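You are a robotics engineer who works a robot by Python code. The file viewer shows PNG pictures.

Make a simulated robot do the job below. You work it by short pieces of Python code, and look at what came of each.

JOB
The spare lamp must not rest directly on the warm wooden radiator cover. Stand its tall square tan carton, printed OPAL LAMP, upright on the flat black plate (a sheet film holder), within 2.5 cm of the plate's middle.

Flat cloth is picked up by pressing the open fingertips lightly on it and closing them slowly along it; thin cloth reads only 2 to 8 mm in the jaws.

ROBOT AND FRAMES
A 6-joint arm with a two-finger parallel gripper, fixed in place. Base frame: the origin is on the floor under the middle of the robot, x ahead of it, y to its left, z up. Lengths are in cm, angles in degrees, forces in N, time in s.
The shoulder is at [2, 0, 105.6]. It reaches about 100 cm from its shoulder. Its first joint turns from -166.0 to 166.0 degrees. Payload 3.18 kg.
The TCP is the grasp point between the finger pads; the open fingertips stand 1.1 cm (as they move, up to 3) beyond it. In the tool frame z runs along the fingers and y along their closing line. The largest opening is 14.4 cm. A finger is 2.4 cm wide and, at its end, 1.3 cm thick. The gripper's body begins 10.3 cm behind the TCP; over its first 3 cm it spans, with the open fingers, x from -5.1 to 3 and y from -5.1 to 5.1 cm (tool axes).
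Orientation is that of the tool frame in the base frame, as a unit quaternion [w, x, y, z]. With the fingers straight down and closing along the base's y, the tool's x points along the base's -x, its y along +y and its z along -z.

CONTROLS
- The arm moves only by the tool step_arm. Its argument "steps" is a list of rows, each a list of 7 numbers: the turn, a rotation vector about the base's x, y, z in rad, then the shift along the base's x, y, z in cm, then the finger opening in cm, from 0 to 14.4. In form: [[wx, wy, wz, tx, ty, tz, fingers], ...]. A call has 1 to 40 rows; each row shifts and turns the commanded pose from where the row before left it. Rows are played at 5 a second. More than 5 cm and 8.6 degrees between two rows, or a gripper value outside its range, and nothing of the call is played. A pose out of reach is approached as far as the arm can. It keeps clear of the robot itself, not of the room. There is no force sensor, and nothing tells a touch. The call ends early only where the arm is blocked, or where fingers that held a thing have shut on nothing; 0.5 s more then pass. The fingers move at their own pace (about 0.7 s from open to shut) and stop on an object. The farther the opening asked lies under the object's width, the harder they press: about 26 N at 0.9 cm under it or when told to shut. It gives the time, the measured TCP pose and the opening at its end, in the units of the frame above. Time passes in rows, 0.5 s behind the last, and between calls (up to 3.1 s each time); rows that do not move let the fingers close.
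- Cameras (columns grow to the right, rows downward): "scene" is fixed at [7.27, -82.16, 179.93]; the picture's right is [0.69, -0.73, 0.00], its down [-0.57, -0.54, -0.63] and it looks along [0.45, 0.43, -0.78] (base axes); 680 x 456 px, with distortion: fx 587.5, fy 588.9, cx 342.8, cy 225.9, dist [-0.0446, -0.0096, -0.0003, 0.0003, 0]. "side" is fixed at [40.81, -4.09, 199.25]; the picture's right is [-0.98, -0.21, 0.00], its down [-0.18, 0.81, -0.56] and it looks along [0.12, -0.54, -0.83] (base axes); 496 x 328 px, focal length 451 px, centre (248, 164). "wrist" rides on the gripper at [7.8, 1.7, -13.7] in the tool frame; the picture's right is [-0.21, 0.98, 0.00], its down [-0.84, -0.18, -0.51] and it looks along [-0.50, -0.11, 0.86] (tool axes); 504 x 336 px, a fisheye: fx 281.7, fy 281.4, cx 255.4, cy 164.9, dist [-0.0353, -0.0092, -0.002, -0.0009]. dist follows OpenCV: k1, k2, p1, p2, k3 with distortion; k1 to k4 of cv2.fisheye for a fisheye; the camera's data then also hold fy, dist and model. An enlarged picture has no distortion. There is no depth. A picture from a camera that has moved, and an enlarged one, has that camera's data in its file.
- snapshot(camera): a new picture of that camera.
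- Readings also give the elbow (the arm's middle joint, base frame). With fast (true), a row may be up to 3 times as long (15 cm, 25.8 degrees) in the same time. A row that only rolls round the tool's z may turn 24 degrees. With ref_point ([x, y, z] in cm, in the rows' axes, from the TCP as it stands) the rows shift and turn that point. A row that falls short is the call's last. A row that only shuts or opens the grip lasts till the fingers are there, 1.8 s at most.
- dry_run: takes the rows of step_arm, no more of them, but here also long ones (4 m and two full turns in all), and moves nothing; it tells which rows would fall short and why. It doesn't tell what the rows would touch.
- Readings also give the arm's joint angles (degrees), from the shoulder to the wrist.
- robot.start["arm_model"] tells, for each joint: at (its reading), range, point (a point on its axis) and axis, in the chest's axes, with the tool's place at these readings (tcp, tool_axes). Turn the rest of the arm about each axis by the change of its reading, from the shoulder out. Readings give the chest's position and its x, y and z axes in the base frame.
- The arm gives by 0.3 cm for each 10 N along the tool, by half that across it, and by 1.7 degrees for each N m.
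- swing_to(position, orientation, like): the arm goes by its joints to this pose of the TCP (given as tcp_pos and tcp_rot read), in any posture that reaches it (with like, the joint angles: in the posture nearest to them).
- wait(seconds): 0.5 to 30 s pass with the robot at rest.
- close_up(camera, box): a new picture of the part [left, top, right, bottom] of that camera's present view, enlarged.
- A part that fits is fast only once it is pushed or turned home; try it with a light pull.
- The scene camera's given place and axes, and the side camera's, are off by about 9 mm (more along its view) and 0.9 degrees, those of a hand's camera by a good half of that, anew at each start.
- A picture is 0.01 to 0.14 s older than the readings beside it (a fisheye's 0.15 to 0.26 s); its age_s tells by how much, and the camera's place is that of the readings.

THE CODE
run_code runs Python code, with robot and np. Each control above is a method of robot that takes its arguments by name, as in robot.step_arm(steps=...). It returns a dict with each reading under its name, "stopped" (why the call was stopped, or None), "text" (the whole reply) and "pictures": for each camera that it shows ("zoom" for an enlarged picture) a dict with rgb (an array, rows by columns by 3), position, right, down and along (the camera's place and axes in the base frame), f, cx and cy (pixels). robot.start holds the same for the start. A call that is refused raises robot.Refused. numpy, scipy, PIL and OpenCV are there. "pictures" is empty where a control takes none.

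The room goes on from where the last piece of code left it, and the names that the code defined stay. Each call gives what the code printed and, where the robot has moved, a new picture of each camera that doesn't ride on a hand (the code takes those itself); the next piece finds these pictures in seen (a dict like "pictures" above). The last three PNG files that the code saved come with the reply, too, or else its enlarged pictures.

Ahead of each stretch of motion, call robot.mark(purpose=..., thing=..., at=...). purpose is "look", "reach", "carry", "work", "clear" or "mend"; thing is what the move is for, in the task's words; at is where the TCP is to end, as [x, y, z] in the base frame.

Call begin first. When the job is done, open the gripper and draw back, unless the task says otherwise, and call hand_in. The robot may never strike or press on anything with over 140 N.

Request:
begin()

```text
The code runs in /workdir/runs/start0.
t: 0.0
tcp_pos: [31.54, 5.01, 95.61]
tcp_rot: [-0.001, 0.0, 1.0, 0.0]
finger_gap: 14.36
joint angles: [-9.6, 1.3, 0.0, 137.1, 0.0, 41.6, 9.6]
elbow: [6.57, 0.84, 145.01]
chest position: [-0.09, -0.01, 105.61]
chest axes: [[1.0, 0.0, 0.0], [0.0, 1.0, 0.0], [0.0, 0.0, 1.0]]
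at 0 s; pictures: scene, side
```

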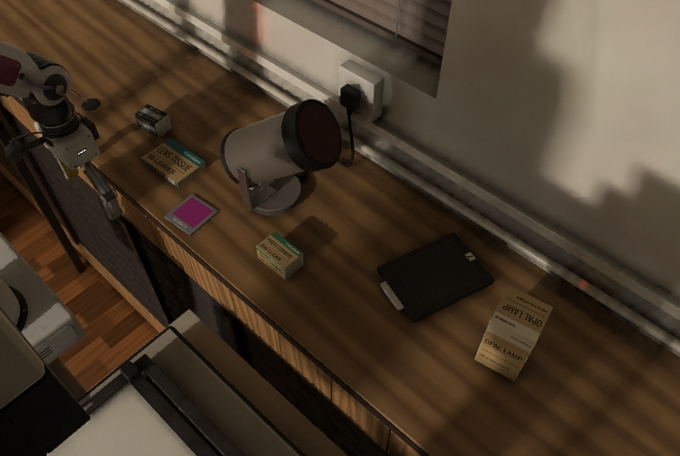

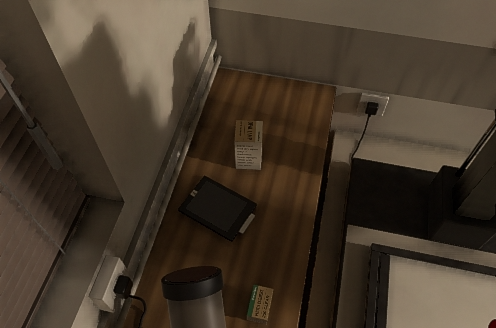

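```python
print(robot.start.keys())
print(robot.start["arm_model"])
from PIL import Image
def sv(p,n,g=1.0):
    a=p['rgb'].astype(float)
    a=255*(a/255)**g
    Image.fromarray(a.clip(0,255).astype(np.uint8)).save(n)
a=robot.close_up(camera="scene",box=[455,275,575,395]); za=a['pictures']['zoom']; print(a['text'])
b=robot.close_up(camera="side",box=[210,105,290,185]); zb=b['pictures']['zoom']; print(b['text'])
sv(za,'a.png',.7);sv(zb,'b.png',.7)
for z in (za,zb): print({k:v for k,v in z.items() if k!='rgb'}, z['rgb'].shape)
```

```text
dict_keys(['stopped', 'text', 't', 'tcp_pos', 'tcp_rot', 'finger_gap', 'joint angles', 'elbow', 'chest position', 'chest axes', 'pictures', 'arm_model'])
{'at': [-9.57, 1.27, 0.0, 137.12, 0.0, 41.61, 9.56], 'range': [[-164.0, 164.0], [-84.0, 118.0], [0.0, 0.0], [2.0, 147.0], [-164.0, 164.0], [-115.0, 55.0], [-172.0, 172.0]], 'point': [[2.0, 0.0, -16.84], [2.0, 0.0, 0.0], [2.26, 0.04, 11.8], [6.64, 0.78, 39.25], [16.51, 2.45, 33.74], [31.49, 4.97, 16.63], [31.5, 4.97, 9.63]], 'axis': [[0.0, 0.0, -1.0], [-0.1662, 0.9861, 0.0], [0.0, 0.0, 0.0], [-0.1662, 0.9861, 0.0], [0.6548, 0.1104, -0.7477], [-0.1662, 0.9861, 0.0], [0.0, 0.0, -1.0]], 'slides': [False, False, False, False, False, False, False], 'tcp': [31.5, 4.97, -9.97], 'tool_axes': [[-1.0, -0.0001, 0.0], [-0.0001, 1.0, 0.0], [0.0, 0.0, -1.0]]}
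3.75 times; it has an f, cx and cy of its own
4.10 times; it has an f, cx and cy of its own
{'position': array([  7.27, -82.16, 179.93]), 'right': array([ 0.6881, -0.7257,  0.    ]), 'down': array([-0.5664, -0.5371, -0.6251]), 'along': array([ 0.4536,  0.4301, -0.7805]), 'f': 2200.5, 'cx': -310.4, 'cy': -183.9, 'age_s': 0.095} (455, 680, 3)
{'position': array([ 40.81,  -4.09, 199.25]), 'right': array([-0.9773, -0.2119,  0.    ]), 'down': array([-0.1759,  0.8113, -0.5576]), 'along': array([ 0.1182, -0.5449, -0.8301]), 'f': 1847.4, 'cx': 239.8, 'cy': 241.9, 'age_s': 0.091} (328, 496, 3)
at 0 s; pictures: a.png, b.png
```

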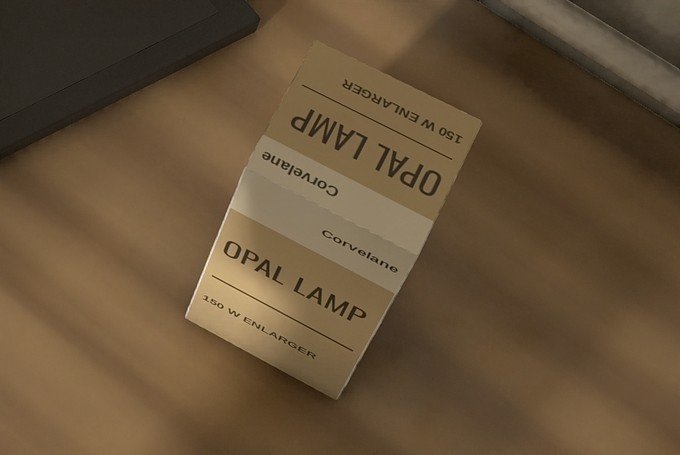

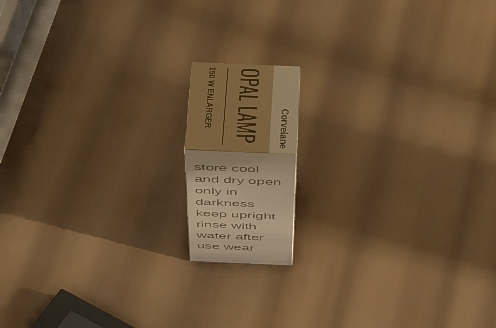

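```python
def ray(p,u,v):
    d=p['along']+p['right']*(u-p['cx'])/p['f']+p['down']*(v-p['cy'])/p['f']
    return np.array(p['position'],float),d/np.linalg.norm(d)
def tri(*rs):
    A=np.zeros((3,3));b=np.zeros(3)
    for o,d in rs:
        M=np.eye(3)-np.outer(d,d);A+=M;b+=M@o
    x=np.linalg.solve(A,b)
    return x,[round(np.linalg.norm(np.cross(x-o,d)),2) for o,d in rs]
def onz(p,u,v,z):
    o,d=ray(p,u,v);return o+d*(z-o[2])/d[2]
def proj(p,x):
    r=np.array(x)-p['position'];return np.array([p['cx']+p['f']*(r@p['right'])/(r@p['along']),p['cy']+p['f']*(r@p['down'])/(r@p['along'])])
np.set_printoptions(precision=2,suppress=True)
pairs=[((317,41),(186,149)),((482,120),(191,62)),((416,257),(300,66)),((246,167),(297,153)),((186,318),(293,265))]
for s,t in pairs: print(tri(ray(za,*s),ray(zb,*t)))
zc=robot.close_up(camera="scene",box=[365,222,505,332])['pictures']['zoom']
zd=robot.close_up(camera="side",box=[170,168,265,248])['pictures']['zoom']
sv(zc,'a.png',.55);sv(zd,'b.png',.55)
w=robot.snapshot(camera='wrist')['pictures']['wrist'];sv(w,'c.png',.7)
```

```text
(array([ 57.54, -68.38, 109.45]), [np.float64(0.79), np.float64(0.79)])
(array([ 58.7 , -74.8 , 109.67]), [np.float64(0.83), np.float64(0.83)])
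(array([ 52.07, -76.02, 109.67]), [np.float64(0.75), np.float64(0.75)])
(array([ 50.98, -69.53, 109.53]), [np.float64(0.7), np.float64(0.7)])
(array([ 50.92, -69.53,  97.27]), [np.float64(0.69), np.float64(0.69)])
at 0 s; pictures: a.png, b.png, c.png
```

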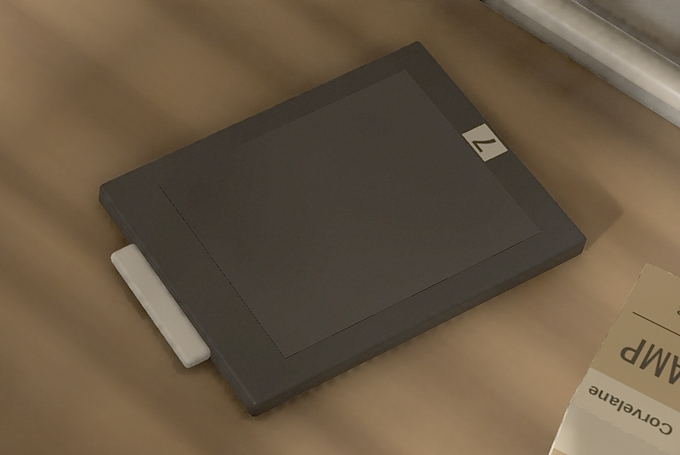

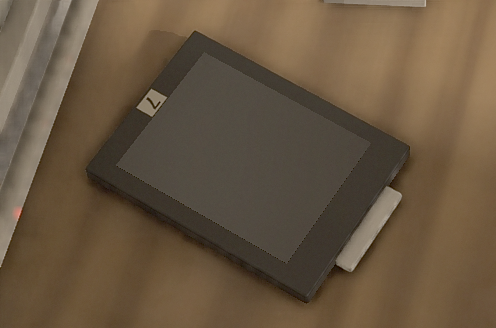

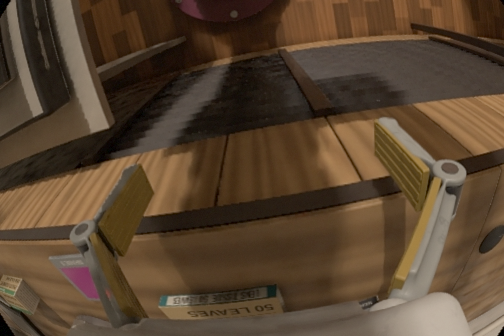

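```python
pp=[((418,41),(86,169)),((586,238),(195,31)),((254,405),(410,148)),((100,187),(306,297)),((405,70),(117,166)),((541,232),(205,53)),((286,357),(371,143)),((160,185),(288,262))]
P=[]
for s,t in pp:
    r=tri(ray(zc,*s),ray(zd,*t));P.append(r[0]);print(r)
P=np.array(P);print(P[:4].mean(0),P[4:].mean(0))
ze=robot.close_up(camera="scene",box=[0,0,680,456])['pictures']['zoom']
zf=robot.close_up(camera="side",box=[0,0,496,328])['pictures']['zoom']
zg=robot.close_up(camera="scene",box=[0,30,360,290])['pictures']['zoom']
sv(ze,'a.png',.6);sv(zf,'b.png',.6);sv(zg,'c.png',.6)
```

```text
(array([ 68.66, -52.59,  98.04]), [np.float64(1.07), np.float64(1.07)])
(array([ 64.83, -63.66,  98.3 ]), [np.float64(0.94), np.float64(0.94)])
(array([ 49.7 , -58.62,  97.83]), [np.float64(0.77), np.float64(0.77)])
(array([ 53.58, -47.51,  97.58]), [np.float64(0.94), np.float64(0.94)])
(array([ 66.86, -53.17,  98.16]), [np.float64(1.02), np.float64(1.02)])
(array([ 63.76, -62.18,  98.34]), [np.float64(0.92), np.float64(0.92)])
(array([ 52.1 , -58.27,  98.12]), [np.float64(0.8), np.float64(0.8)])
(array([ 55.15, -49.36,  97.89]), [np.float64(0.91), np.float64(0.91)])
[ 59.19 -55.59  97.94] [ 59.47 -55.74  98.13]
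at 0 s; pictures: a.png, b.png, c.png
```

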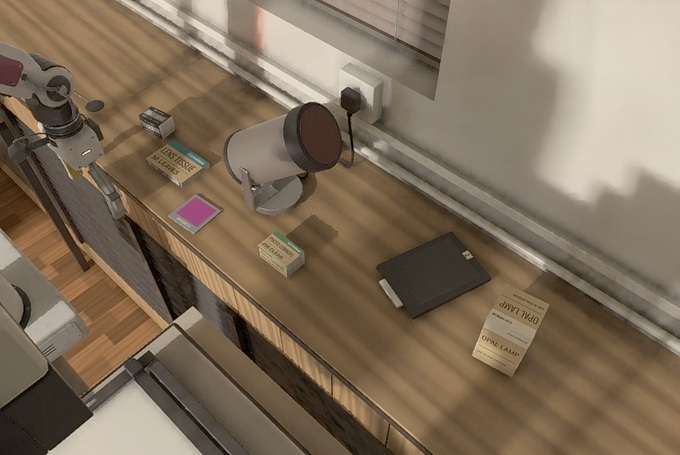

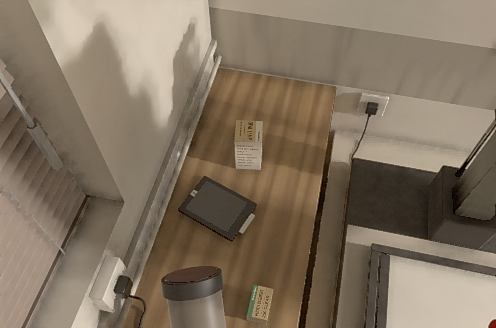

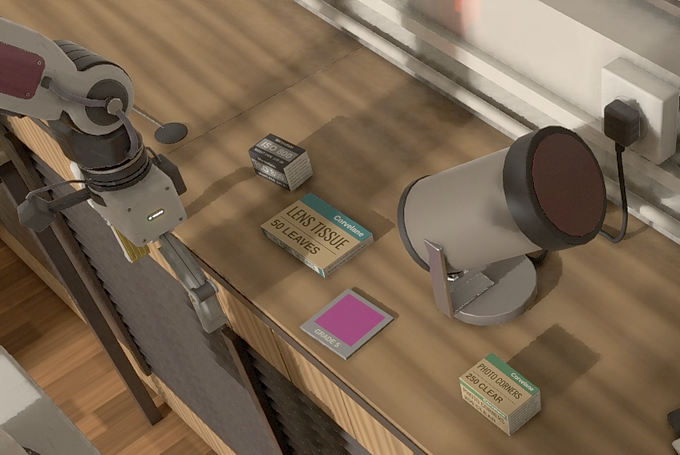

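```python
print('safelight face',tri(ray(ze,321,135),ray(zf,191,274)))
print('photo corners',tri(ray(ze,281,250),ray(zf,261,303)))
for uv in [(130,195),(300,340),(425,452)]: print('edge',onz(ze,*uv,97))
for uv in [(335,86),(303,325),(220,68),(140,300)]: print('edge side',onz(zf,*uv,97))
print('easel corner',onz(zf,372,245,85),onz(ze,135,358,85))
zh=robot.close_up(camera="side",box=[130,240,260,328])['pictures']['zoom'];sv(zh,'a.png',.6)
zi=robot.close_up(camera="scene",box=[0,90,150,230])['pictures']['zoom'];sv(zi,'b.png',.6)
from scipy.spatial.transform import Rotation as R, Slerp
am=robot.start['arm_model'];ch=np.array(robot.start['chest position'])
def fk(q):
    Rm=np.eye(3);t=np.zeros(3);pts=[]
    for i in range(7):
        p=np.array(am['point'][i]);a=np.array(am['axis'][i])
        pts.append(Rm@p+t+ch)
        if np.linalg.norm(a)<.5: continue
        Ri=R.from_rotvec(a/np.linalg.norm(a)*np.radians(q[i]-am['at'][i])).as_matrix()
        t=Rm@(p-Ri@p)+t;Rm=Rm@Ri
    return Rm@np.array(am['tcp'])+t+ch,Rm@np.array(am['tool_axes']).T,np.array(pts)
def ori(yaw,pitch):
    y,p=np.radians([yaw,pitch])
    z=np.array([np.cos(y)*np.cos(p),np.sin(y)*np.cos(p),-np.sin(p)]);yy=np.array([-np.sin(y),np.cos(y),0])
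    return np.c_[np.cross(yy,z),yy,z]
from scipy.optimize import least_squares
def ik(p,Rm,q0):
    def f(q):
        a,b,_=fk(q);return np.r_[a-p,30*R.from_matrix(b@Rm.T).as_rotvec(),q[2]]
    s=least_squares(f,q0);return s.x,s.cost
for pos,yaw,pit in [((54.8,-72.2,105.5),-80,25),((54.8,-72.2,105.5),-80,30),((54.8,-72.2,105.5),-80,35),((53,-62,111),-80,30),((59.2,-55.6,107),-50,30),((59.2,-55.6,107),-40,30),((59.2,-55.6,107),-20,30)]:
    q,c=ik(np.array(pos),ori(yaw,pit),[45,60,0,40,10,30,0]);print(pos,yaw,pit,q,round(c,3),fk(q)[2][[3,5]].ravel())
print(proj(zi,[31.54,5.01-7.2,94.5]),proj(zi,[31.54-7.8,5.01+1.7,95.61+13.7]))
```

```text
safelight face (array([ 57.05, -31.22, 115.73]), [np.float64(1.04), np.float64(1.04)])
photo corners (array([ 43.62, -33.78,  99.06]), [np.float64(0.84), np.float64(0.84)])
edge [32.53 -1.3  97.  ]
edge [ 33.69 -47.63  97.  ]
edge [ 33.73 -73.    97.  ]
edge side [  35.23 -105.32   97.  ]
edge side [ 34.46 -31.99  97.  ]
edge side [  71.92 -105.37   97.  ]
edge side [ 71.47 -29.62  97.  ]
easel corner [ 18.42 -60.26  85.  ] [ 14.69 -23.75  85.  ]
(54.8, -72.2, 105.5) -80 25 [ 44.85  58.12   0.    49.25 -70.77  33.55  83.85] 0.0 [ 27.03 -25.   123.13  50.6  -48.46 116.74]
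(54.8, -72.2, 105.5) -80 30 [ 45.36  59.61  -0.    42.67 -55.6   36.63  68.58] 0.0 [ 27.12 -25.54 122.21  50.79 -49.51 118.8 ]
(54.8, -72.2, 105.5) -80 35 [ 45.93  62.77   0.    32.79 -42.25  43.03  54.78] 0.0 [ 27.46 -26.41 120.2   51.01 -50.74 120.75]
(53, -62, 111) -80 30 [ 39.85  40.74   0.    70.5  -67.95  37.05  85.95] 0.0 [ 23.85 -18.33 132.92  48.99 -39.31 124.3 ]
(59.2, -55.6, 107) -50 30 [ 41.76  36.43   0.    85.75  74.92  -7.38 -70.66] 0.0 [ 21.64 -17.63 134.99  44.4  -37.95 120.3 ]
(59.2, -55.6, 107) -40 30 [ 45.82  36.31   0.    86.   -66.65  -5.49  63.63] 0.0 [ 20.3  -18.94 135.04  41.55 -40.8  120.29]
(59.2, -55.6, 107) -20 30 [ 53.23  40.07  -0.    78.89  79.64  28.85 -96.36] 0.0 [ 18.82 -22.65 133.25  37.56 -47.71 120.3 ]
[439.8  386.51] [142.29 201.26]
at 0 s; pictures: a.png, b.png
```

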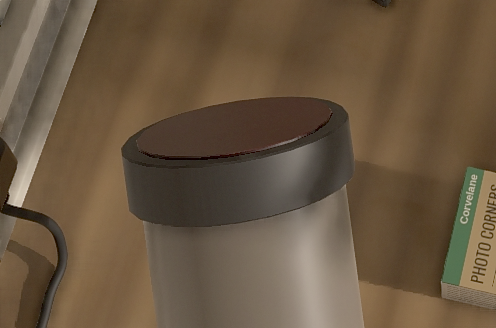

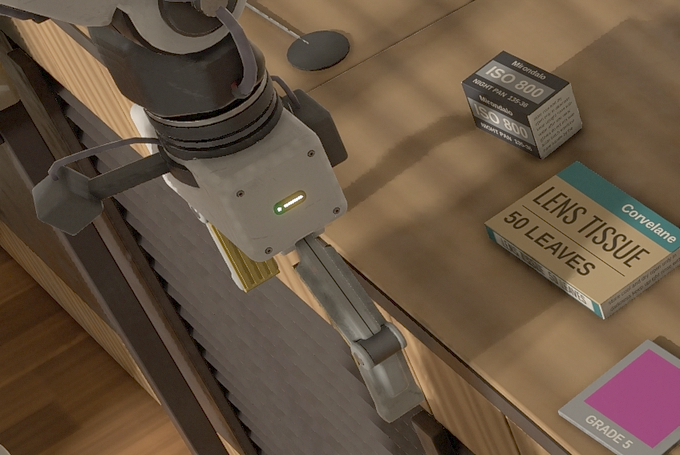

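```python
def q2R(q): return R.from_quat([q[1],q[2],q[3],q[0]]).as_matrix()
def rows_from(poses,p0,R0):
    rows=[]
    for p,Rm,g in poses:
        rows.append([*R.from_matrix(Rm@R0.T).as_rotvec(),*(np.array(p)-p0),float(g)]);p0=np.array(p);R0=Rm
    return [[float(v) for v in r] for r in rows]
def bez(Ps,s):
    Ps=[np.array(p,float) for p in Ps]
    while len(Ps)>1: Ps=[a*(1-s)+b*s for a,b in zip(Ps[:-1],Ps[1:])]
    return Ps[0]
ss=lambda t:t*t*(3-2*t)
cp=np.array(robot.start['tcp_pos'],float);cR=ori(0,90)
N=30;poses=[];q=np.array(am['at'])
for i in range(1,N+1):
    t=i/N;s=.35*t+.65*ss(t)
    p=bez([cp,(30.5,4,118),(43,-42,121),(52.6,-62,112.5)],s)
    yaw=bez([[0],[-2],[-62],[-78]],s)[0];pit=bez([[90],[90],[48],[34]],s)[0]
    poses.append((p,ori(yaw,pit),14.4 if i<10 else max(11.4,14.4-.5*(i-9))))
    q,c=ik(p,ori(yaw,pit),q);W=fk(q)[2][5]
    cam=p+ori(yaw,pit)@np.array([9,1.7,-15])
    print(i,p,q,W,cam,round(np.linalg.norm(W-[57,-30,115.7]),1))
rows=rows_from(poses,cp,cR)
print(np.max(np.linalg.norm(np.array(rows)[:,3:6],axis=1)),np.degrees(np.max(np.linalg.norm(np.array(rows)[:,:3],axis=1))))
print(robot.dry_run(steps=rows)['text'])
```

```text
1 [31.5   4.94 96.52] [ -9.51   0.35   0.   136.21  -0.01  43.41   9.63] [ 31.48   4.94 123.12] [ 22.5    6.66 111.52] 43.9
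2 [31.48  4.78 97.68] [ -9.23  -1.03   0.   135.29  -0.03  45.63   9.61] [ 31.41   4.78 124.28] [ 22.46   6.54 112.66] 44.0
3 [31.49  4.48 99.02] [ -8.68  -2.61  -0.   134.18  -0.08  48.09   9.53] [ 31.32   4.48 125.62] [ 22.42   6.3  113.97] 44.1
4 [ 31.54   3.98 100.51] [ -7.78  -4.3   -0.   132.93  -0.15  50.64   9.36] [ 31.18   3.99 127.11] [ 22.39   5.92 115.4 ] 44.2
5 [ 31.65   3.24 102.11] [ -6.43  -6.03  -0.   131.54  -0.26  53.16   9.07] [ 31.02   3.27 128.7 ] [ 22.38   5.35 116.9 ] 44.2
6 [ 31.84   2.22 103.77] [ -4.56  -7.72   0.   130.05  -0.39  55.5    8.62] [ 30.81   2.29 130.35] [ 22.4    4.56 118.41] 44.1
7 [ 32.12   0.89 105.45] [ -2.1   -9.3    0.   128.46  -0.53  57.53   7.99] [ 30.56   1.04 132.  ] [ 22.47   3.54 119.9 ] 43.9
8 [ 32.49  -0.79 107.11] [  0.95 -10.68  -0.   126.78  -0.67  59.14   7.18] [ 30.28  -0.48 133.61] [ 22.6    2.29 121.3 ] 43.7
9 [ 32.98  -2.81 108.71] [  4.58 -11.75   0.   125.01  -0.77  60.22   6.21] [ 29.98  -2.26 135.13] [ 22.81   0.79 122.58] 43.3
10 [ 33.57  -5.18 110.22] [  8.68 -12.43  -0.   123.17  -0.83  60.67   5.17] [ 29.68  -4.25 136.52] [ 23.13  -0.93 123.7 ] 42.9
11 [ 34.28  -7.89 111.61] [ 13.09 -12.63   0.   121.25  -0.84  60.42   4.2 ] [ 29.42  -6.41 137.72] [ 23.59  -2.86 124.62] 42.5
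12 [ 35.09 -10.9  112.87] [ 17.61 -12.32   0.   119.26  -0.86  59.45   3.5 ] [ 29.22  -8.68 138.72] [ 24.21  -4.96 125.32] 41.9
13 [ 36.   -14.19 113.96] [ 21.98 -11.45   0.   117.22  -0.97  57.76   3.29] [ 29.14 -11.01 139.47] [ 25.02  -7.22 125.79] 41.3
14 [ 37.   -17.7  114.89] [ 26.01 -10.04   0.   115.13  -1.31  55.39   3.77] [ 29.23 -13.34 139.95] [ 26.05  -9.62 126.01] 40.5
15 [ 38.08 -21.37 115.64] [ 29.53  -8.13   0.   112.99  -2.05  52.46   5.14] [ 29.52 -15.65 140.17] [ 27.3  -12.13 125.99] 39.5
16 [ 39.22 -25.16 116.21] [ 32.45  -5.75   0.   110.78  -3.42  49.11   7.53] [ 30.06 -17.91 140.11] [ 28.77 -14.73 125.74] 38.3
17 [ 40.41 -29.   116.6 ] [ 34.78  -2.95  -0.   108.46  -5.59  45.54  11.05] [ 30.86 -20.12 139.78] [ 30.44 -17.4  125.27] 36.9
18 [ 41.62 -32.82 116.82] [ 36.55   0.22  -0.   105.98  -8.77  42.01  15.76] [ 31.92 -22.26 139.22] [ 32.28 -20.13 124.6 ] 35.2
19 [ 42.84 -36.57 116.87] [ 37.85   3.7   -0.   103.29 -13.02  38.77  21.63] [ 33.22 -24.35 138.45] [ 34.25 -22.89 123.78] 33.4
20 [ 44.06 -40.19 116.78] [ 38.78   7.41  -0.   100.36 -18.29  36.09  28.48] [ 34.72 -26.37 137.5 ] [ 36.28 -25.64 122.83] 31.4
21 [ 45.25 -43.63 116.56] [ 39.44  11.29  -0.    97.15 -24.31  34.14  35.97] [ 36.34 -28.34 136.43] [ 38.32 -28.35 121.78] 29.3
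22 [ 46.4  -46.84 116.23] [ 39.91  15.24   0.    93.69 -30.57  33.    43.53] [ 38.04 -30.24 135.26] [ 40.31 -30.96 120.68] 27.2
23 [ 47.49 -49.79 115.82] [ 40.25  19.17   0.    90.04 -36.54  32.6   50.59] [ 39.74 -32.05 134.06] [ 42.21 -33.45 119.56] 25.3
24 [ 48.52 -52.45 115.34] [ 40.51  22.99   0.    86.26 -41.78  32.79  56.69] [ 41.39 -33.74 132.85] [ 43.98 -35.76 118.44] 23.5
25 [ 49.45 -54.81 114.81] [ 40.71  26.62   0.    82.47 -46.06  33.37  61.62] [ 42.92 -35.3  131.67] [ 45.58 -37.86 117.36] 21.9
26 [ 50.3  -56.86 114.28] [ 40.86  29.99  -0.    78.78 -49.37  34.16  65.36] [ 44.31 -36.7  130.57] [ 46.99 -39.72 116.35] 20.7
27 [ 51.05 -58.6  113.76] [ 40.99  33.02  -0.    75.32 -51.81  35.    68.07] [ 45.53 -37.92 129.56] [ 48.21 -41.33 115.43] 19.7
28 [ 51.68 -60.03 113.27] [ 41.1   35.65   0.    72.19 -53.54  35.8   69.94] [ 46.56 -38.96 128.68] [ 49.22 -42.68 114.63] 18.9
29 [ 52.2  -61.16 112.84] [ 41.18  37.84   0.    69.52 -54.71  36.49  71.15] [ 47.38 -39.8  127.94] [ 50.03 -43.75 113.95] 18.4
30 [ 52.6 -62.  112.5] [ 41.24  39.54  -0.    67.4  -55.46  37.03  71.9 ] [ 48.01 -40.43 127.37] [ 50.63 -44.56 113.43] 18.1
4.035526254357073 5.6593904552179
would fall short: row 7, 8, 9 (row 7: joint 5 at its end (1 is at the shoulder); short by 2.2 cm and 2.0 degrees; another posture of the arm reaches the last pose)
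at 0 s; pictures: scene, side
```

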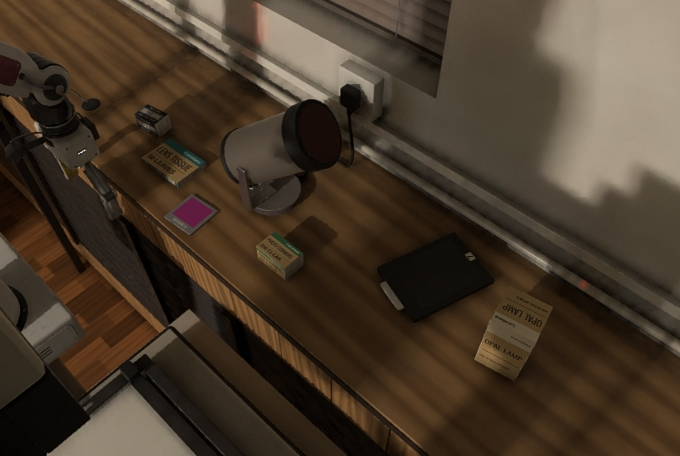

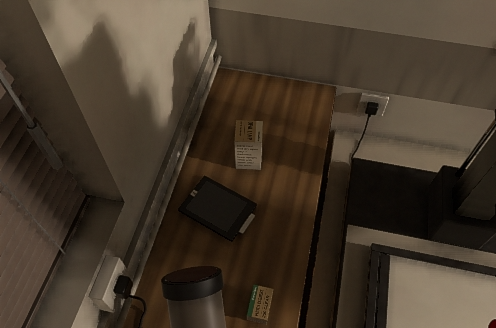

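```python
N=30;poses=[];q=np.array(am['at'])
for i in range(1,N+1):
    t=i/N;s=.35*t+.65*ss(t)
    p=bez([cp,(30.5,4,117),(40,-47,119),(52.8,-63,112.5)],s)
    yaw=bez([[0],[-4],[-60],[-77]],s)[0];pit=bez([[90],[74],[48],[34]],s)[0]
    poses.append((p,ori(yaw,pit),14.4 if i<10 else max(11.4,14.4-.5*(i-9))))
    q,c=ik(p,ori(yaw,pit),q);W=fk(q)[2][5]
    cam=p+ori(yaw,pit)@np.array([9,1.7,-15])
    if i%2==0: print(i,p,q,W,cam,round(np.linalg.norm(W-[57,-30,115.7]),1),round(np.linalg.norm(cam-[57,-30,115.7]),1))
rows=rows_from(poses,cp,cR)
print(np.max(np.linalg.norm(np.array(rows)[:,3:6],axis=1)),np.degrees(np.max(np.linalg.norm(np.array(rows)[:,:3],axis=1))))
print(robot.dry_run(steps=rows)['text'])
```

```text
2 [31.47  4.77 97.58] [ -9.42  -1.83   0.   136.39  -0.39  43.92  10.23] [ 30.74   4.77 124.17] [ 22.09   6.55 112.33] 44.4 50.7
4 [ 31.49   3.9  100.28] [ -8.14  -6.22  -0.   135.46  -0.93  46.9   10.6 ] [ 29.65   3.95 126.82] [ 21.54   5.92 114.63] 45.0 50.5
6 [ 31.69   1.97 103.37] [ -4.83 -10.9    0.   134.07  -1.48  49.82  10.08] [ 28.4    2.23 129.76] [ 21.06   4.49 117.14] 45.3 49.8
8 [ 32.19  -1.31 106.51] [  1.25 -14.93  -0.   132.16  -1.73  51.82   8.07] [ 27.14  -0.56 132.62] [ 20.85   2.08 119.51] 45.2 48.5
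10 [ 33.05  -6.08 109.43] [ 10.16 -17.24  -0.   129.62  -1.31  52.04   4.5 ] [ 26.1   -4.34 135.05] [ 21.14  -1.36 121.45] 44.6 46.3
12 [ 34.33 -12.24 111.91] [ 20.51 -16.88   0.   126.3   -0.26  49.91   0.69] [ 25.55  -8.86 136.79] [ 22.14  -5.72 122.77] 43.4 43.1
14 [ 36.   -19.49 113.81] [ 29.93 -13.62  -0.   122.11   0.41  45.48  -0.88] [ 25.81 -13.77 137.7 ] [ 24.04 -10.83 123.33] 41.5 38.9
16 [ 38.04 -27.35 115.06] [ 36.69  -7.94  -0.   116.97  -1.12  39.52   2.02] [ 27.1  -18.79 137.74] [ 26.88 -16.45 123.16] 38.8 33.9
18 [ 40.35 -35.28 115.68] [ 40.65  -0.61   0.   110.75  -6.71  33.48  10.57] [ 29.46 -23.67 136.99] [ 30.52 -22.31 122.32] 35.4 28.4
20 [ 42.82 -42.74 115.73] [ 42.54   7.6    0.   103.39 -17.16  29.18  24.51] [ 32.7  -28.26 135.62] [ 34.65 -28.09 120.97] 31.5 23.0
22 [ 45.33 -49.29 115.35] [ 43.17  16.    -0.    95.07 -30.08  27.88  40.6 ] [ 36.41 -32.38 133.84] [ 38.89 -33.43 119.31] 27.5 18.8
24 [ 47.72 -54.63 114.67] [ 43.15  24.    -0.    86.3  -41.    29.2   53.9 ] [ 40.13 -35.85 131.91] [ 42.84 -37.99 117.54] 24.1 16.4
26 [ 49.86 -58.64 113.86] [ 42.84  31.05  -0.    77.86 -47.98  31.72  62.35] [ 43.45 -38.53 130.05] [ 46.21 -41.57 115.85] 21.5 15.8
28 [ 51.6  -61.38 113.09] [ 42.44  36.7   -0.    70.65 -51.79  34.24  66.87] [ 46.07 -40.4  128.48] [ 48.81 -44.08 114.43] 19.8 16.3
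30 [ 52.8 -63.  112.5] [ 42.1   40.57   0.    65.49 -53.63  36.09  68.97] [ 47.83 -41.51 127.37] [ 50.53 -45.6  113.43] 18.8 17.0
4.1656608090363205 5.191323903994511
every row is in reach
at 0 s; pictures: scene, side
```

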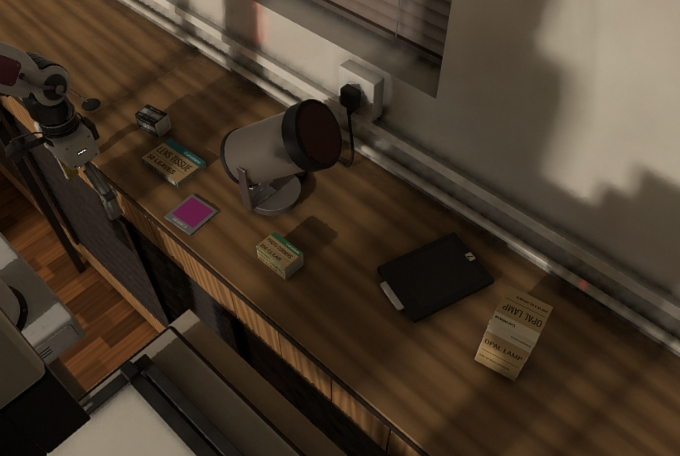

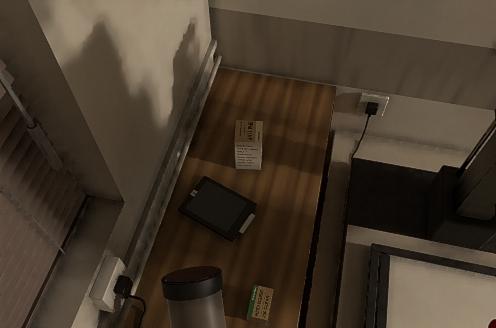

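```python
robot.mark(purpose="reach",thing="OPAL LAMP carton",at=[54.8,-72.2,106])
r=robot.step_arm(steps=rows);print(r['text'])
cp,cR=poses[-1][0],poses[-1][1]
r1=r
w=robot.snapshot(camera='wrist')['pictures']['wrist'];sv(w,'a.png',.7);w1=w
print({k:v for k,v in w.items() if k!='rgb'})
s1=robot.close_up(camera="scene",box=[390,230,580,390])['pictures']['zoom'];sv(s1,'b.png',.6)
d1=robot.close_up(camera="side",box=[190,105,320,205])['pictures']['zoom'];sv(d1,'c.png',.6)
```

```text
t: 6.6
tcp_pos: [52.5, -63.07, 112.6]
tcp_rot: [0.367, 0.55, 0.691, -0.293]
finger_gap: 11.37
joint angles: [42.3, 40.5, 0.0, 65.7, -53.9, 36.0, 69.1]
elbow: [23.1, -19.13, 132.9]
joints allow a turn about the tool's z of: [100.0, -240.0]
chest position: [-0.09, -0.01, 105.61]
chest axes: [[1.0, 0.0, 0.0], [0.0, 1.0, 0.0], [0.0, 0.0, 1.0]]
{'position': array([ 50.77, -47.53, 113.78]), 'right': array([0.98, 0.1 , 0.17]), 'down': array([-0.16, -0.09,  0.98]), 'along': array([ 0.12, -0.99, -0.07]), 'f': 281.7, 'cx': 255.4, 'cy': 164.9, 'fy': 281.4, 'dist': array([-0.04, -0.01, -0.  , -0.  ]), 'model': 'fisheye', 'age_s': 0.182}
at 7 s; pictures: scene, side, a.png, b.png, c.png
```

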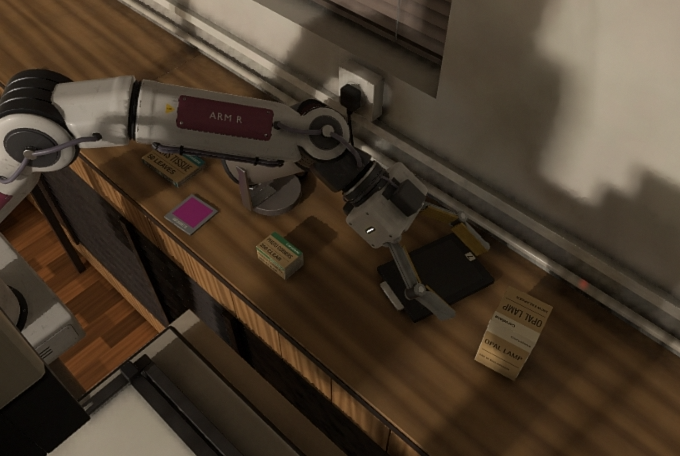

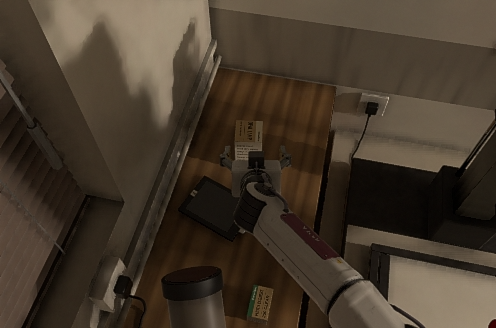

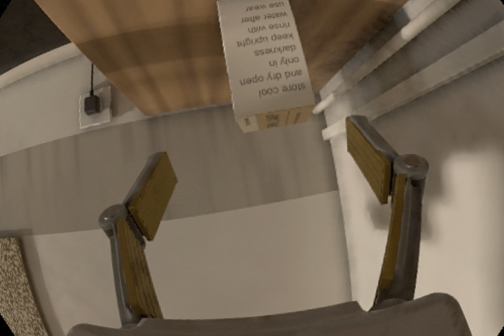

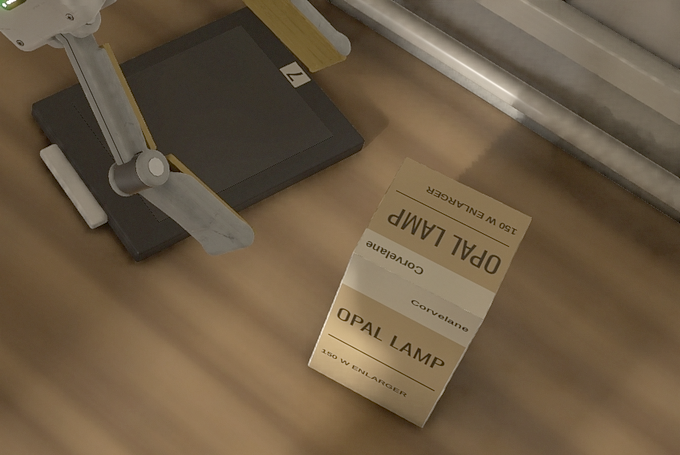

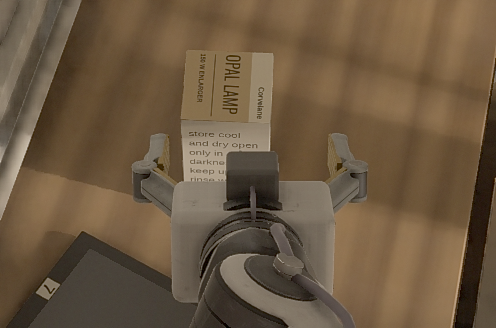

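```python
wz=robot.close_up(camera="wrist",box=[190,0,350,145])['pictures']['zoom'];sv(wz,'a.png',.7)
np.set_printoptions(precision=3,suppress=True)
print({k:v for k,v in wz.items() if k!='rgb'})
s2=robot.close_up(camera="scene",box=[395,205,515,325])['pictures']['zoom'];sv(s2,'b.png',.6)
d2=robot.close_up(camera="side",box=[212,118,298,178])['pictures']['zoom'];sv(d2,'c.png',.6)
T=np.array(r['tcp_pos']);RT=q2R(r['tcp_rot'])
for sy in(-1,1):
  for sx in(-1,1):
    x=T+RT@np.array([1.2*sx,5.69*sy,2.0]);print(sy,sx,x,proj(s2,x),proj(d2,x))
```

```text
{'position': array([ 50.77, -47.53, 113.78]), 'right': array([0.979, 0.105, 0.173]), 'down': array([-0.164, -0.089,  0.983]), 'along': array([ 0.118, -0.991, -0.07 ]), 'f': 736.8, 'cx': 202.2, 'cy': 540.8, 'age_s': 0.182}
-1 -1 [ 47.475 -66.613 112.484] [383.142 395.638] [364.912 170.462]
-1 1 [ 47.173 -65.306 110.494] [339.093 407.707] [364.037 221.953]
1 -1 [ 58.567 -64.067 112.47 ] [502.456 169.311] [102.599 173.23 ]
1 1 [ 58.264 -62.76  110.48 ] [458.806 185.741] [103.925 224.729]
at 7 s; pictures: a.png, b.png, c.png
```

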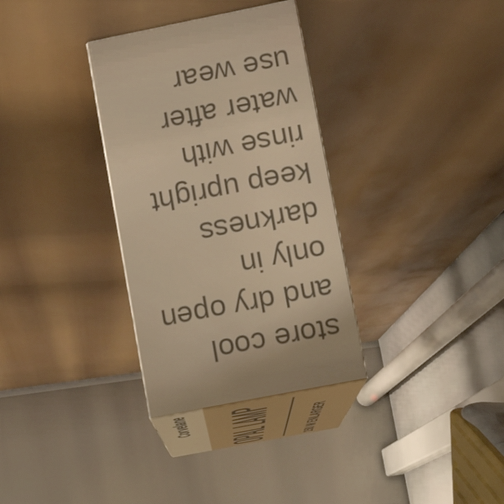

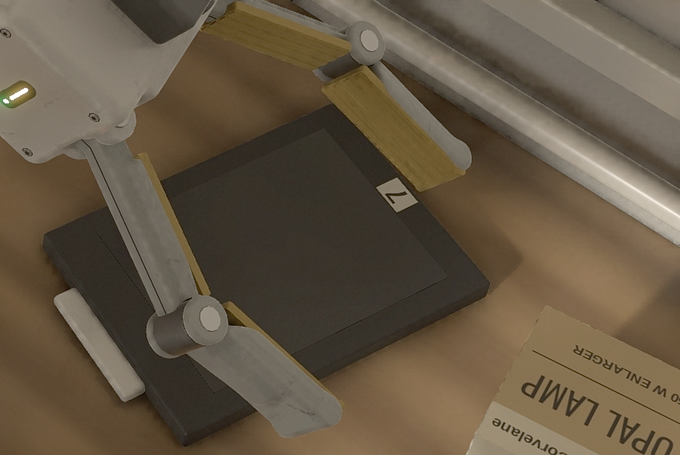

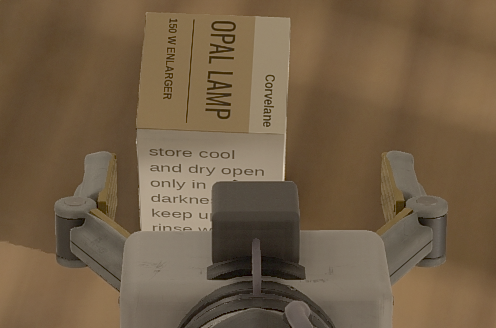

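```python
def projf(p,x):
    r=np.array(x)-p['position'];a,b,c=r@p['right'],r@p['down'],r@p['along']
    if p.get('model')=='fisheye':
        rr=np.hypot(a,b);th=np.arctan2(rr,c);k=[-0.0353,-0.0092,-0.002,-0.0009]
        td=th*(1+k[0]*th**2+k[1]*th**4+k[2]*th**6+k[3]*th**8)
        return np.array([p['cx']+p['f']*td*a/rr,p['cy']+p['fy']*td*b/rr])
    return np.array([p['cx']+p['f']*a/c,p['cy']+p['f']*b/c])
def corr(p,e):
    A=np.c_[p['right'],p['down'],p['along']];B=A@R.from_rotvec(np.radians(e[3:])).as_matrix()
    o=dict(p);o['position']=p['position']+A@e[:3];o['right'],o['down'],o['along']=B.T;return o
def rect(c,yaw,a,b,z):
    y=np.radians(yaw);return np.array([c[0]+a*np.cos(y)-b*np.sin(y),c[1]+a*np.sin(y)+b*np.cos(y),z])
# v: 18 cam, carton x y yaw w h, table z, plate x y yaw L W t, tip
C=lambda i,j,k:(lambda v:rect(v[18:20],v[20],i*v[21]/2,j*v[21]/2,v[23]+k*v[22]))
PL=lambda i,j,k=1:(lambda v:rect(v[24:26],v[26],i*v[27]/2,j*v[28]/2,v[23]+k*v[29]))
def F(sy,sx,T=T,RT=RT): return lambda v:T+RT@np.array([1.2*sx,5.69*sy,v[30]])
obs=[(za,0,C(1,1,1),(317,41)),(za,0,C(1,-1,1),(482,120)),(za,0,C(-1,-1,1),(416,257)),(za,0,C(-1,1,1),(246,167)),(za,0,C(-1,1,0),(186,318)),(za,0,C(-1,-1,0),(337,399)),
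(zb,1,C(1,1,1),(186,149)),(zb,1,C(1,-1,1),(191,62)),(zb,1,C(-1,-1,1),(300,66)),(zb,1,C(-1,1,1),(297,153)),(zb,1,C(-1,1,0),(293,265)),(zb,1,C(1,1,0),(190,261)),
(wz,2,C(-1,1,0),(87,43)),(wz,2,C(1,1,0),(294,-1)),(wz,2,C(-1,1,1),(150,418)),(wz,2,C(1,1,1),(366,378)),(wz,2,C(-1,-1,1),(171,457)),(wz,2,C(1,-1,1),(336,428)),
(zc,0,PL(1,1),(418,41)),(zc,0,PL(1,-1),(586,238)),(zc,0,PL(-1,-1),(254,405)),(zc,0,PL(-1,1),(100,187)),(zc,0,PL(-1,-1,0),(253,419)),(zc,0,PL(1,-1,0),(583,253)),(zc,0,PL(-1,1,0),(98,201)),
(zd,1,PL(1,1),(86,169)),(zd,1,PL(1,-1),(195,31)),(zd,1,PL(-1,-1),(410,148)),(zd,1,PL(-1,1),(306,297)),
(s2,0,F(1,-1),(464,173)),(s2,0,F(1,1),(421,191)),(s2,0,F(-1,-1),(338,400)),(d2,1,F(1,-1),(115,156)),(d2,1,F(-1,-1),(382,155)),
(w1,2,F(-1,1),(165,152)),(w1,2,F(-1,-1),(178,180)),(w1,2,F(1,1),(346,118)),(w1,2,F(1,-1),(347,148))]
def res(v):
    o=[(projf(corr(p,v[6*c:6*c+6]),f(v))-uv)/2 for p,c,f,uv in obs]
    return np.r_[np.concatenate(o),v[:12]/np.tile([.6,.6,1,.6,.6,.6],2),v[12:18]/.35,(v[30]-2)/.4]
v0=np.r_[np.zeros(18),54.8,-72.2,10,6.6,12.3,97,59.2,-55.6,-18.5,16,11.8,1.1,2]
S=least_squares(res,v0);v=S.x;sd=np.sqrt(np.diag(np.linalg.inv(S.jac.T@S.jac)))
print(v[:18].reshape(3,6));print(v[18:]);print(sd[18:]);print((2*S.fun[:2*len(obs)]).round(1))
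```

```text
[[ 0.671 -0.051 -0.013  0.253  0.474  0.256]
 [ 0.117  0.024  1.178 -0.417 -0.367 -0.756]
 [-0.266  0.008 -0.114  0.102  0.184 -0.287]]
[ 56.133 -72.508   9.944   6.696  12.402  95.757  60.367 -55.742 -18.348
  16.245  11.818   1.022   1.767]
[0.079 0.232 0.373 0.048 0.098 0.223 0.113 0.222 0.295 0.106 0.086 0.1
 0.256]
[-0.4 -0.8  0.4  1.9  0.7 -1.1 -0.4  0.  -0.1 -0.5  0.   1.6 -0.6 -0.2
  2.   0.5  0.1  1.2 -0.9  0.8 -2.1 -0.  -0.3 -0.8 -0.7 -0.2 -0.8  0.1
 -0.6  0.8 -0.7  1.   0.8 -0.3  2.5 -1.4  0.8 -0.2  0.9  1.   0.8  0.
 -0.2 -0.5 -0.8 -0.9 -1.2 -0.2  0.6 -0.6  0.1  0.9 -0.4  0.3  0.3 -1.
  2.1  0.4 -2.7  0.6 -2.6 -0.7  3.9  0.2  0.4 -1.6 -0.7  0.1  0.7 -1.9
 -0.1  0.8 -0.9 -2.   0.3  2.5]
at 7 s; pictures: none, as the robot has not moved
```

```python
np.set_printoptions(precision=2,suppress=True)
print('safelight',tri(ray(corr(ze,v[:6]),321,135),ray(corr(zf,v[6:12]),191,274)))
SL=np.array([58.4,-30.5,114.6])
G=np.array([56.08,-72.2,104.4]);PIT=30
N=12;poses=[];q=np.array(r['joint angles'])
for i in range(1,N+1):
    t=i/N;s=.25*t+.75*ss(t)
    p=bez([cp,(55.3,-67.5,109),G],s);yaw=bez([[-77],[-80],[-80.05]],s)[0];pit=bez([[34],[30.5],[PIT]],s)[0]
    poses.append((p,ori(yaw,pit),11.4))
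    q,c=ik(p,ori(yaw,pit),q);W=fk(q)[2][5];cam=p+ori(yaw,pit)@np.array([11.5,1.7,-13])
    print(i,p,q,W,cam,round(np.linalg.norm(W-SL),1))
rows=rows_from(poses,cp,cR)
print(robot.dry_run(steps=rows)['text'])
def carry(G,D,y1,N=22):
    o=[]
    for i in range(1,N+1):
        t=i/N;s=.25*t+.75*ss(t)
        p=bez([G,G+[0,0,8],D+[0,0,7],D],s);yaw=bez([[-80.05],[-80.05],[y1],[y1],[y1]],s)[0]
        o.append((p,ori(yaw,PIT),5.7))
    return o
for y1 in(-50,-18.3):
  D=np.array([60.1,-55.65,106.5]);qq=q.copy()
  for p,Rm,g in carry(G,D,y1):
    qq,c=ik(p,Rm,qq);W=fk(qq)[2][5];print(p,qq,W,round(np.linalg.norm(W-SL),1))
  print(robot.dry_run(steps=rows_from(poses+carry(G,D,y1),cp,cR))['text'])
```

```text
safelight (array([ 57.89, -31.3 , 115.29]), [np.float64(0.07), np.float64(0.07)])
1 [ 52.98 -63.32 112.25] [ 42.12  41.28  -0.    64.76 -54.1   36.16  69.44] [ 48.07 -41.75 127.03] [ 50.83 -46.17 109.91] 19.7
2 [ 53.27 -63.88 111.81] [ 42.16  42.52   0.    63.46 -54.83  36.29  70.17] [ 48.47 -42.18 126.43] [ 51.23 -46.73 109.35] 19.4
3 [ 53.64 -64.62 111.21] [ 42.24  44.2    0.    61.67 -55.67  36.46  70.98] [ 48.98 -42.76 125.63] [ 51.73 -47.49 108.59] 19.0
4 [ 54.06 -65.52 110.47] [ 42.38  46.21  -0.    59.44 -56.45  36.66  71.67] [ 49.54 -43.48 124.68] [ 52.29 -48.39 107.69] 18.7
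5 [ 54.47 -66.51 109.63] [ 42.59  48.47   0.    56.85 -57.05  36.86  72.11] [ 50.1  -44.31 123.62] [ 52.84 -49.39 106.69] 18.5
6 [ 54.87 -67.55 108.72] [ 42.85  50.89   0.    53.97 -57.37  37.05  72.2 ] [ 50.62 -45.21 122.52] [ 53.36 -50.45 105.64] 18.4
7 [ 55.22 -68.6  107.79] [ 43.17  53.38  -0.    50.9  -57.36  37.24  71.88] [ 51.08 -46.14 121.42] [ 53.81 -51.52 104.58] 18.6
8 [ 55.51 -69.6  106.87] [ 43.52  55.82  -0.    47.74 -57.03  37.42  71.2 ] [ 51.44 -47.05 120.37] [ 54.17 -52.53 103.56] 18.9
9 [ 55.74 -70.52 106.02] [ 43.87  58.13   0.    44.65 -56.43  37.6   70.21] [ 51.72 -47.9  119.42] [ 54.44 -53.46 102.64] 19.3
10 [ 55.91 -71.29 105.28] [ 44.19  60.15   0.    41.82 -55.69  37.8   69.09] [ 51.91 -48.63 118.63] [ 54.64 -54.24 101.86] 19.7
11 [ 56.02 -71.87 104.73] [ 44.45  61.74   0.    39.54 -54.96  37.98  68.05] [ 52.03 -49.18 118.04] [ 54.76 -54.82 101.28] 20.0
12 [ 56.08 -72.2  104.4 ] [ 44.6   62.69  -0.    38.13 -54.47  38.11  67.37] [ 52.09 -49.51 117.7 ] [ 54.82 -55.15 100.94] 20.3
every row is in reach
[ 56.08 -72.19 104.78] [ 44.61  62.55  -0.    37.8  -53.95  38.35  66.69] [ 52.08 -49.5  118.07] 20.3
[ 56.1  -72.12 105.33] [ 44.62  62.13   0.    37.71 -53.31  38.45  65.82] [ 52.   -49.45 118.63] 20.4
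[ 56.14 -71.95 106.02] [ 44.66  61.28   0.    38.33 -52.71  38.12  64.92] [ 51.81 -49.32 119.32] 20.5
[ 56.22 -71.64 106.8 ] [ 44.71  59.85   0.    39.96 -52.24  37.13  64.09] [ 51.48 -49.09 120.1 ] 20.6
[ 56.34 -71.12 107.63] [ 44.79  57.86   0.    42.65 -51.9   35.39  63.31] [ 50.97 -48.72 120.92] 20.7
[ 56.52 -70.4  108.44] [ 44.88  55.44   0.    46.19 -51.62  32.96  62.44] [ 50.31 -48.21 121.74] 20.7
[ 56.75 -69.44 109.21] [ 44.97  52.78  -0.    50.25 -51.26  29.99  61.33] [ 49.52 -47.57 122.5 ] 20.8
[ 57.03 -68.28 109.88] [ 45.03  50.06  -0.    54.5  -50.72  26.71  59.89] [ 48.66 -46.81 123.18] 20.8
[ 57.36 -66.94 110.43] [ 45.03  47.43   0.    58.71 -49.95  23.34  58.11] [ 47.81 -45.97 123.73] 20.9
[ 57.72 -65.47 110.84] [ 44.96  45.01  -0.    62.7  -49.01  20.07  56.13] [ 47.02 -45.06 124.13] 20.8
[ 58.09 -63.92 111.08] [ 44.77  42.86  -0.    66.38 -48.13  17.07  54.27] [ 46.35 -44.1  124.37] 20.6
[ 58.46 -62.38 111.14] [ 44.46  41.03   0.    69.72 -47.73  14.45  53.03] [ 45.83 -43.12 124.43] 20.3
[ 58.82 -60.91 111.02] [ 44.04  39.54   0.    72.7  -48.44  12.24  53.1 ] [ 45.47 -42.14 124.32] 19.9
[ 59.15 -59.57 110.75] [ 43.54  38.39  -0.    75.32 -50.95  10.45  55.18] [ 45.24 -41.2  124.04] 19.4
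[ 59.43 -58.41 110.33] [ 43.    37.58   0.    77.57 -55.76   9.09  59.79] [ 45.14 -40.33 123.62] 18.8
[ 59.66 -57.45 109.8 ] [ 42.48  37.07   0.    79.45 -62.86   8.17  66.84] [ 45.12 -39.58 123.09] 18.2
[ 59.84 -56.73 109.18] [ 42.03  36.85   0.    80.98 -71.45   7.64  75.5 ] [ 45.15 -38.98 122.48] 17.6
[ 59.96 -56.21 108.53] [ 41.67  36.85   0.    82.16 -80.28   7.45  84.46] [ 45.19 -38.53 121.83] 17.1
[ 60.04 -55.9  107.89] [ 41.42  37.01  -0.    83.05 -88.23   7.46  92.55] [ 45.24 -38.24 121.19] 16.6
[ 60.08 -55.73 107.3 ] [ 41.29  37.25   0.    83.66 -94.72   7.57  99.15] [ 45.27 -38.09 120.6 ] 16.3
[ 60.1  -55.66 106.83] [ 41.23  37.51  -0.    84.06 -99.55   7.7  104.04] [ 45.28 -38.02 120.13] 16.1
[ 60.1  -55.65 106.5 ] [  41.22   37.72   -0.     84.29 -102.64    7.79  107.17] [ 45.29 -38.01 119.8 ] 16.0
every row is in reach
[ 56.08 -72.19 104.78] [ 44.62  62.51   0.    37.87 -53.96  38.28  66.69] [ 52.06 -49.5  118.07] 20.3
[ 56.1  -72.12 105.33] [ 44.7   61.91   0.    38.18 -53.34  38.01  65.78] [ 51.89 -49.47 118.63] 20.5
[ 56.14 -71.95 106.02] [ 44.9   60.63  -0.    39.66 -52.73  36.81  64.7 ] [ 51.46 -49.4  119.32] 20.7
[ 56.22 -71.64 106.8 ] [ 45.27  58.58  -0.    42.57 -52.03  34.31  63.26] [ 50.69 -49.27 120.1 ] 21.0
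[ 56.34 -71.12 107.63] [ 45.87  55.91   0.    46.63 -50.79  30.47  60.85] [ 49.54 -49.11 120.92] 21.6
[ 56.52 -70.4  108.44] [ 46.71  52.94   0.    51.23 -48.03  25.49  56.35] [ 48.03 -48.98 121.74] 22.4
[ 56.75 -69.44 109.21] [ 47.8   50.02   0.    55.74 -41.67  19.9   47.63] [ 46.26 -48.93 122.5 ] 23.4
[ 57.03 -68.28 109.88] [ 49.07  47.43   0.    59.65 -27.16  14.71  30.26] [ 44.4  -49.01 123.17] 24.7
[ 57.36 -66.94 110.43] [50.41 45.38  0.   62.67  0.82 11.95 -0.9 ] [ 42.62 -49.23 123.73] 26.1
[ 57.72 -65.47 110.84] [ 51.67  43.9    0.    64.8   31.18  13.42 -34.49] [ 41.06 -49.54 124.13] 27.5
[ 58.09 -63.92 111.08] [ 52.73  42.93   0.    66.23  48.81  17.49 -55.17] [ 39.84 -49.86 124.37] 28.5
[ 58.46 -62.38 111.14] [ 53.5   42.33   0.    67.25  57.46  21.9  -66.52] [ 38.98 -50.1  124.43] 29.3
[ 58.82 -60.91 111.02] [ 53.95  41.95  -0.    68.17  62.13  25.64 -73.44] [ 38.44 -50.18 124.32] 29.7
[ 59.15 -59.57 110.75] [ 54.11  41.66   0.    69.19  65.12  28.37 -78.22] [ 38.15 -50.09 124.05] 29.7
[ 59.43 -58.41 110.33] [ 54.07  41.42  -0.    70.38  67.43  30.09 -81.89] [ 38.04 -49.86 123.63] 29.5
[ 59.66 -57.45 109.8 ] [ 53.89  41.22  -0.    71.68  69.47  30.95 -84.91] [ 38.03 -49.53 123.1 ] 29.1
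[ 59.84 -56.73 109.18] [ 53.66  41.11   0.    72.99  71.41  31.21 -87.53] [ 38.08 -49.17 122.48] 28.7
[ 59.96 -56.21 108.53] [ 53.44  41.1   -0.    74.16  73.26  31.1  -89.84] [ 38.13 -48.85 121.83] 28.3
[ 60.04 -55.9  107.89] [ 53.27  41.2   -0.    75.12  74.96  30.86 -91.84] [ 38.18 -48.62 121.19] 27.9
[ 60.08 -55.73 107.3 ] [ 53.17  41.39  -0.    75.82  76.4   30.61 -93.5 ] [ 38.22 -48.48 120.61] 27.7
[ 60.1  -55.66 106.83] [ 53.12  41.6   -0.    76.27  77.51  30.44 -94.77] [ 38.23 -48.42 120.13] 27.5
[ 60.1  -55.65 106.5 ] [ 53.12  41.79  -0.    76.51  78.22  30.34 -95.59] [ 38.23 -48.41 119.8 ] 27.5
every row is in reach
at 7 s; pictures: scene, side
```

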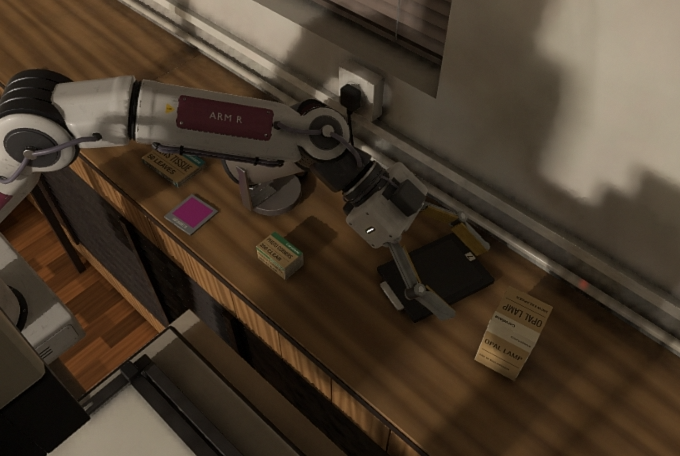

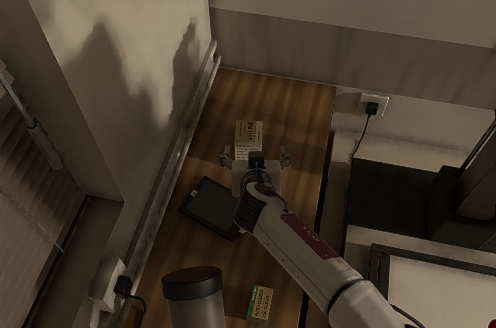

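```python
G=np.array([56.15,-72.15,104.6]);PIT=33
N=10;poses=[]
for i in range(1,N+1):
    t=i/N;s=.25*t+.75*ss(t)
    p=bez([cp,(55.6,-67.3,109.2),G],s);yaw=bez([[-77],[-80],[-80.05]],s)[0];pit=bez([[34],[33],[PIT]],s)[0]
    poses.append((p,ori(yaw,pit),11.4))
rows=rows_from(poses,cp,cR)
tx=robot.dry_run(steps=rows)['text'];print(tx)
if 'every row' in tx:
    robot.mark(purpose="reach",thing="OPAL LAMP carton",at=G.tolist())
    r=robot.step_arm(steps=rows);print(r['text']);cp,cR=poses[-1][:2]
    w=robot.snapshot(camera='wrist')['pictures']['wrist'];sv(w,'a.png',.7);w2=w
    s3=robot.close_up(camera="scene",box=[420,245,590,390])['pictures']['zoom'];sv(s3,'b.png',.6)
    d3=robot.close_up(camera="side",box=[200,108,300,180])['pictures']['zoom'];sv(d3,'c.png',.6)
    print(np.degrees(R.from_matrix(q2R(r['tcp_rot'])@cR.T).as_rotvec()))
    for k in [(-1,1,1),(1,1,1),(-1,1,0),(1,1,0)]: print(projf(corr(w,v[12:18]),C(*k)(v)))
```

```text
every row is in reach
t: 9.1
tcp_pos: [56.27, -72.32, 104.75]
tcp_rot: [0.364, 0.566, 0.673, -0.305]
finger_gap: 11.37
joint angles: [45.0, 65.4, 0.0, 29.8, -44.6, 43.1, 56.9]
elbow: [28.22, -26.37, 118.4]
joints allow a turn about the tool's z of: [110.0, -230.0]
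chest position: [-0.09, -0.01, 105.61]
chest axes: [[1.0, 0.0, 0.0], [0.0, 1.0, 0.0], [0.0, 0.0, 1.0]]
[ 0.27 -0.04 -0.03]
[193.03 243.92]
[333.99 222.81]
[165.42  16.87]
[282.15 -11.09]
at 9 s; pictures: scene, side, a.png, b.png, c.png
```

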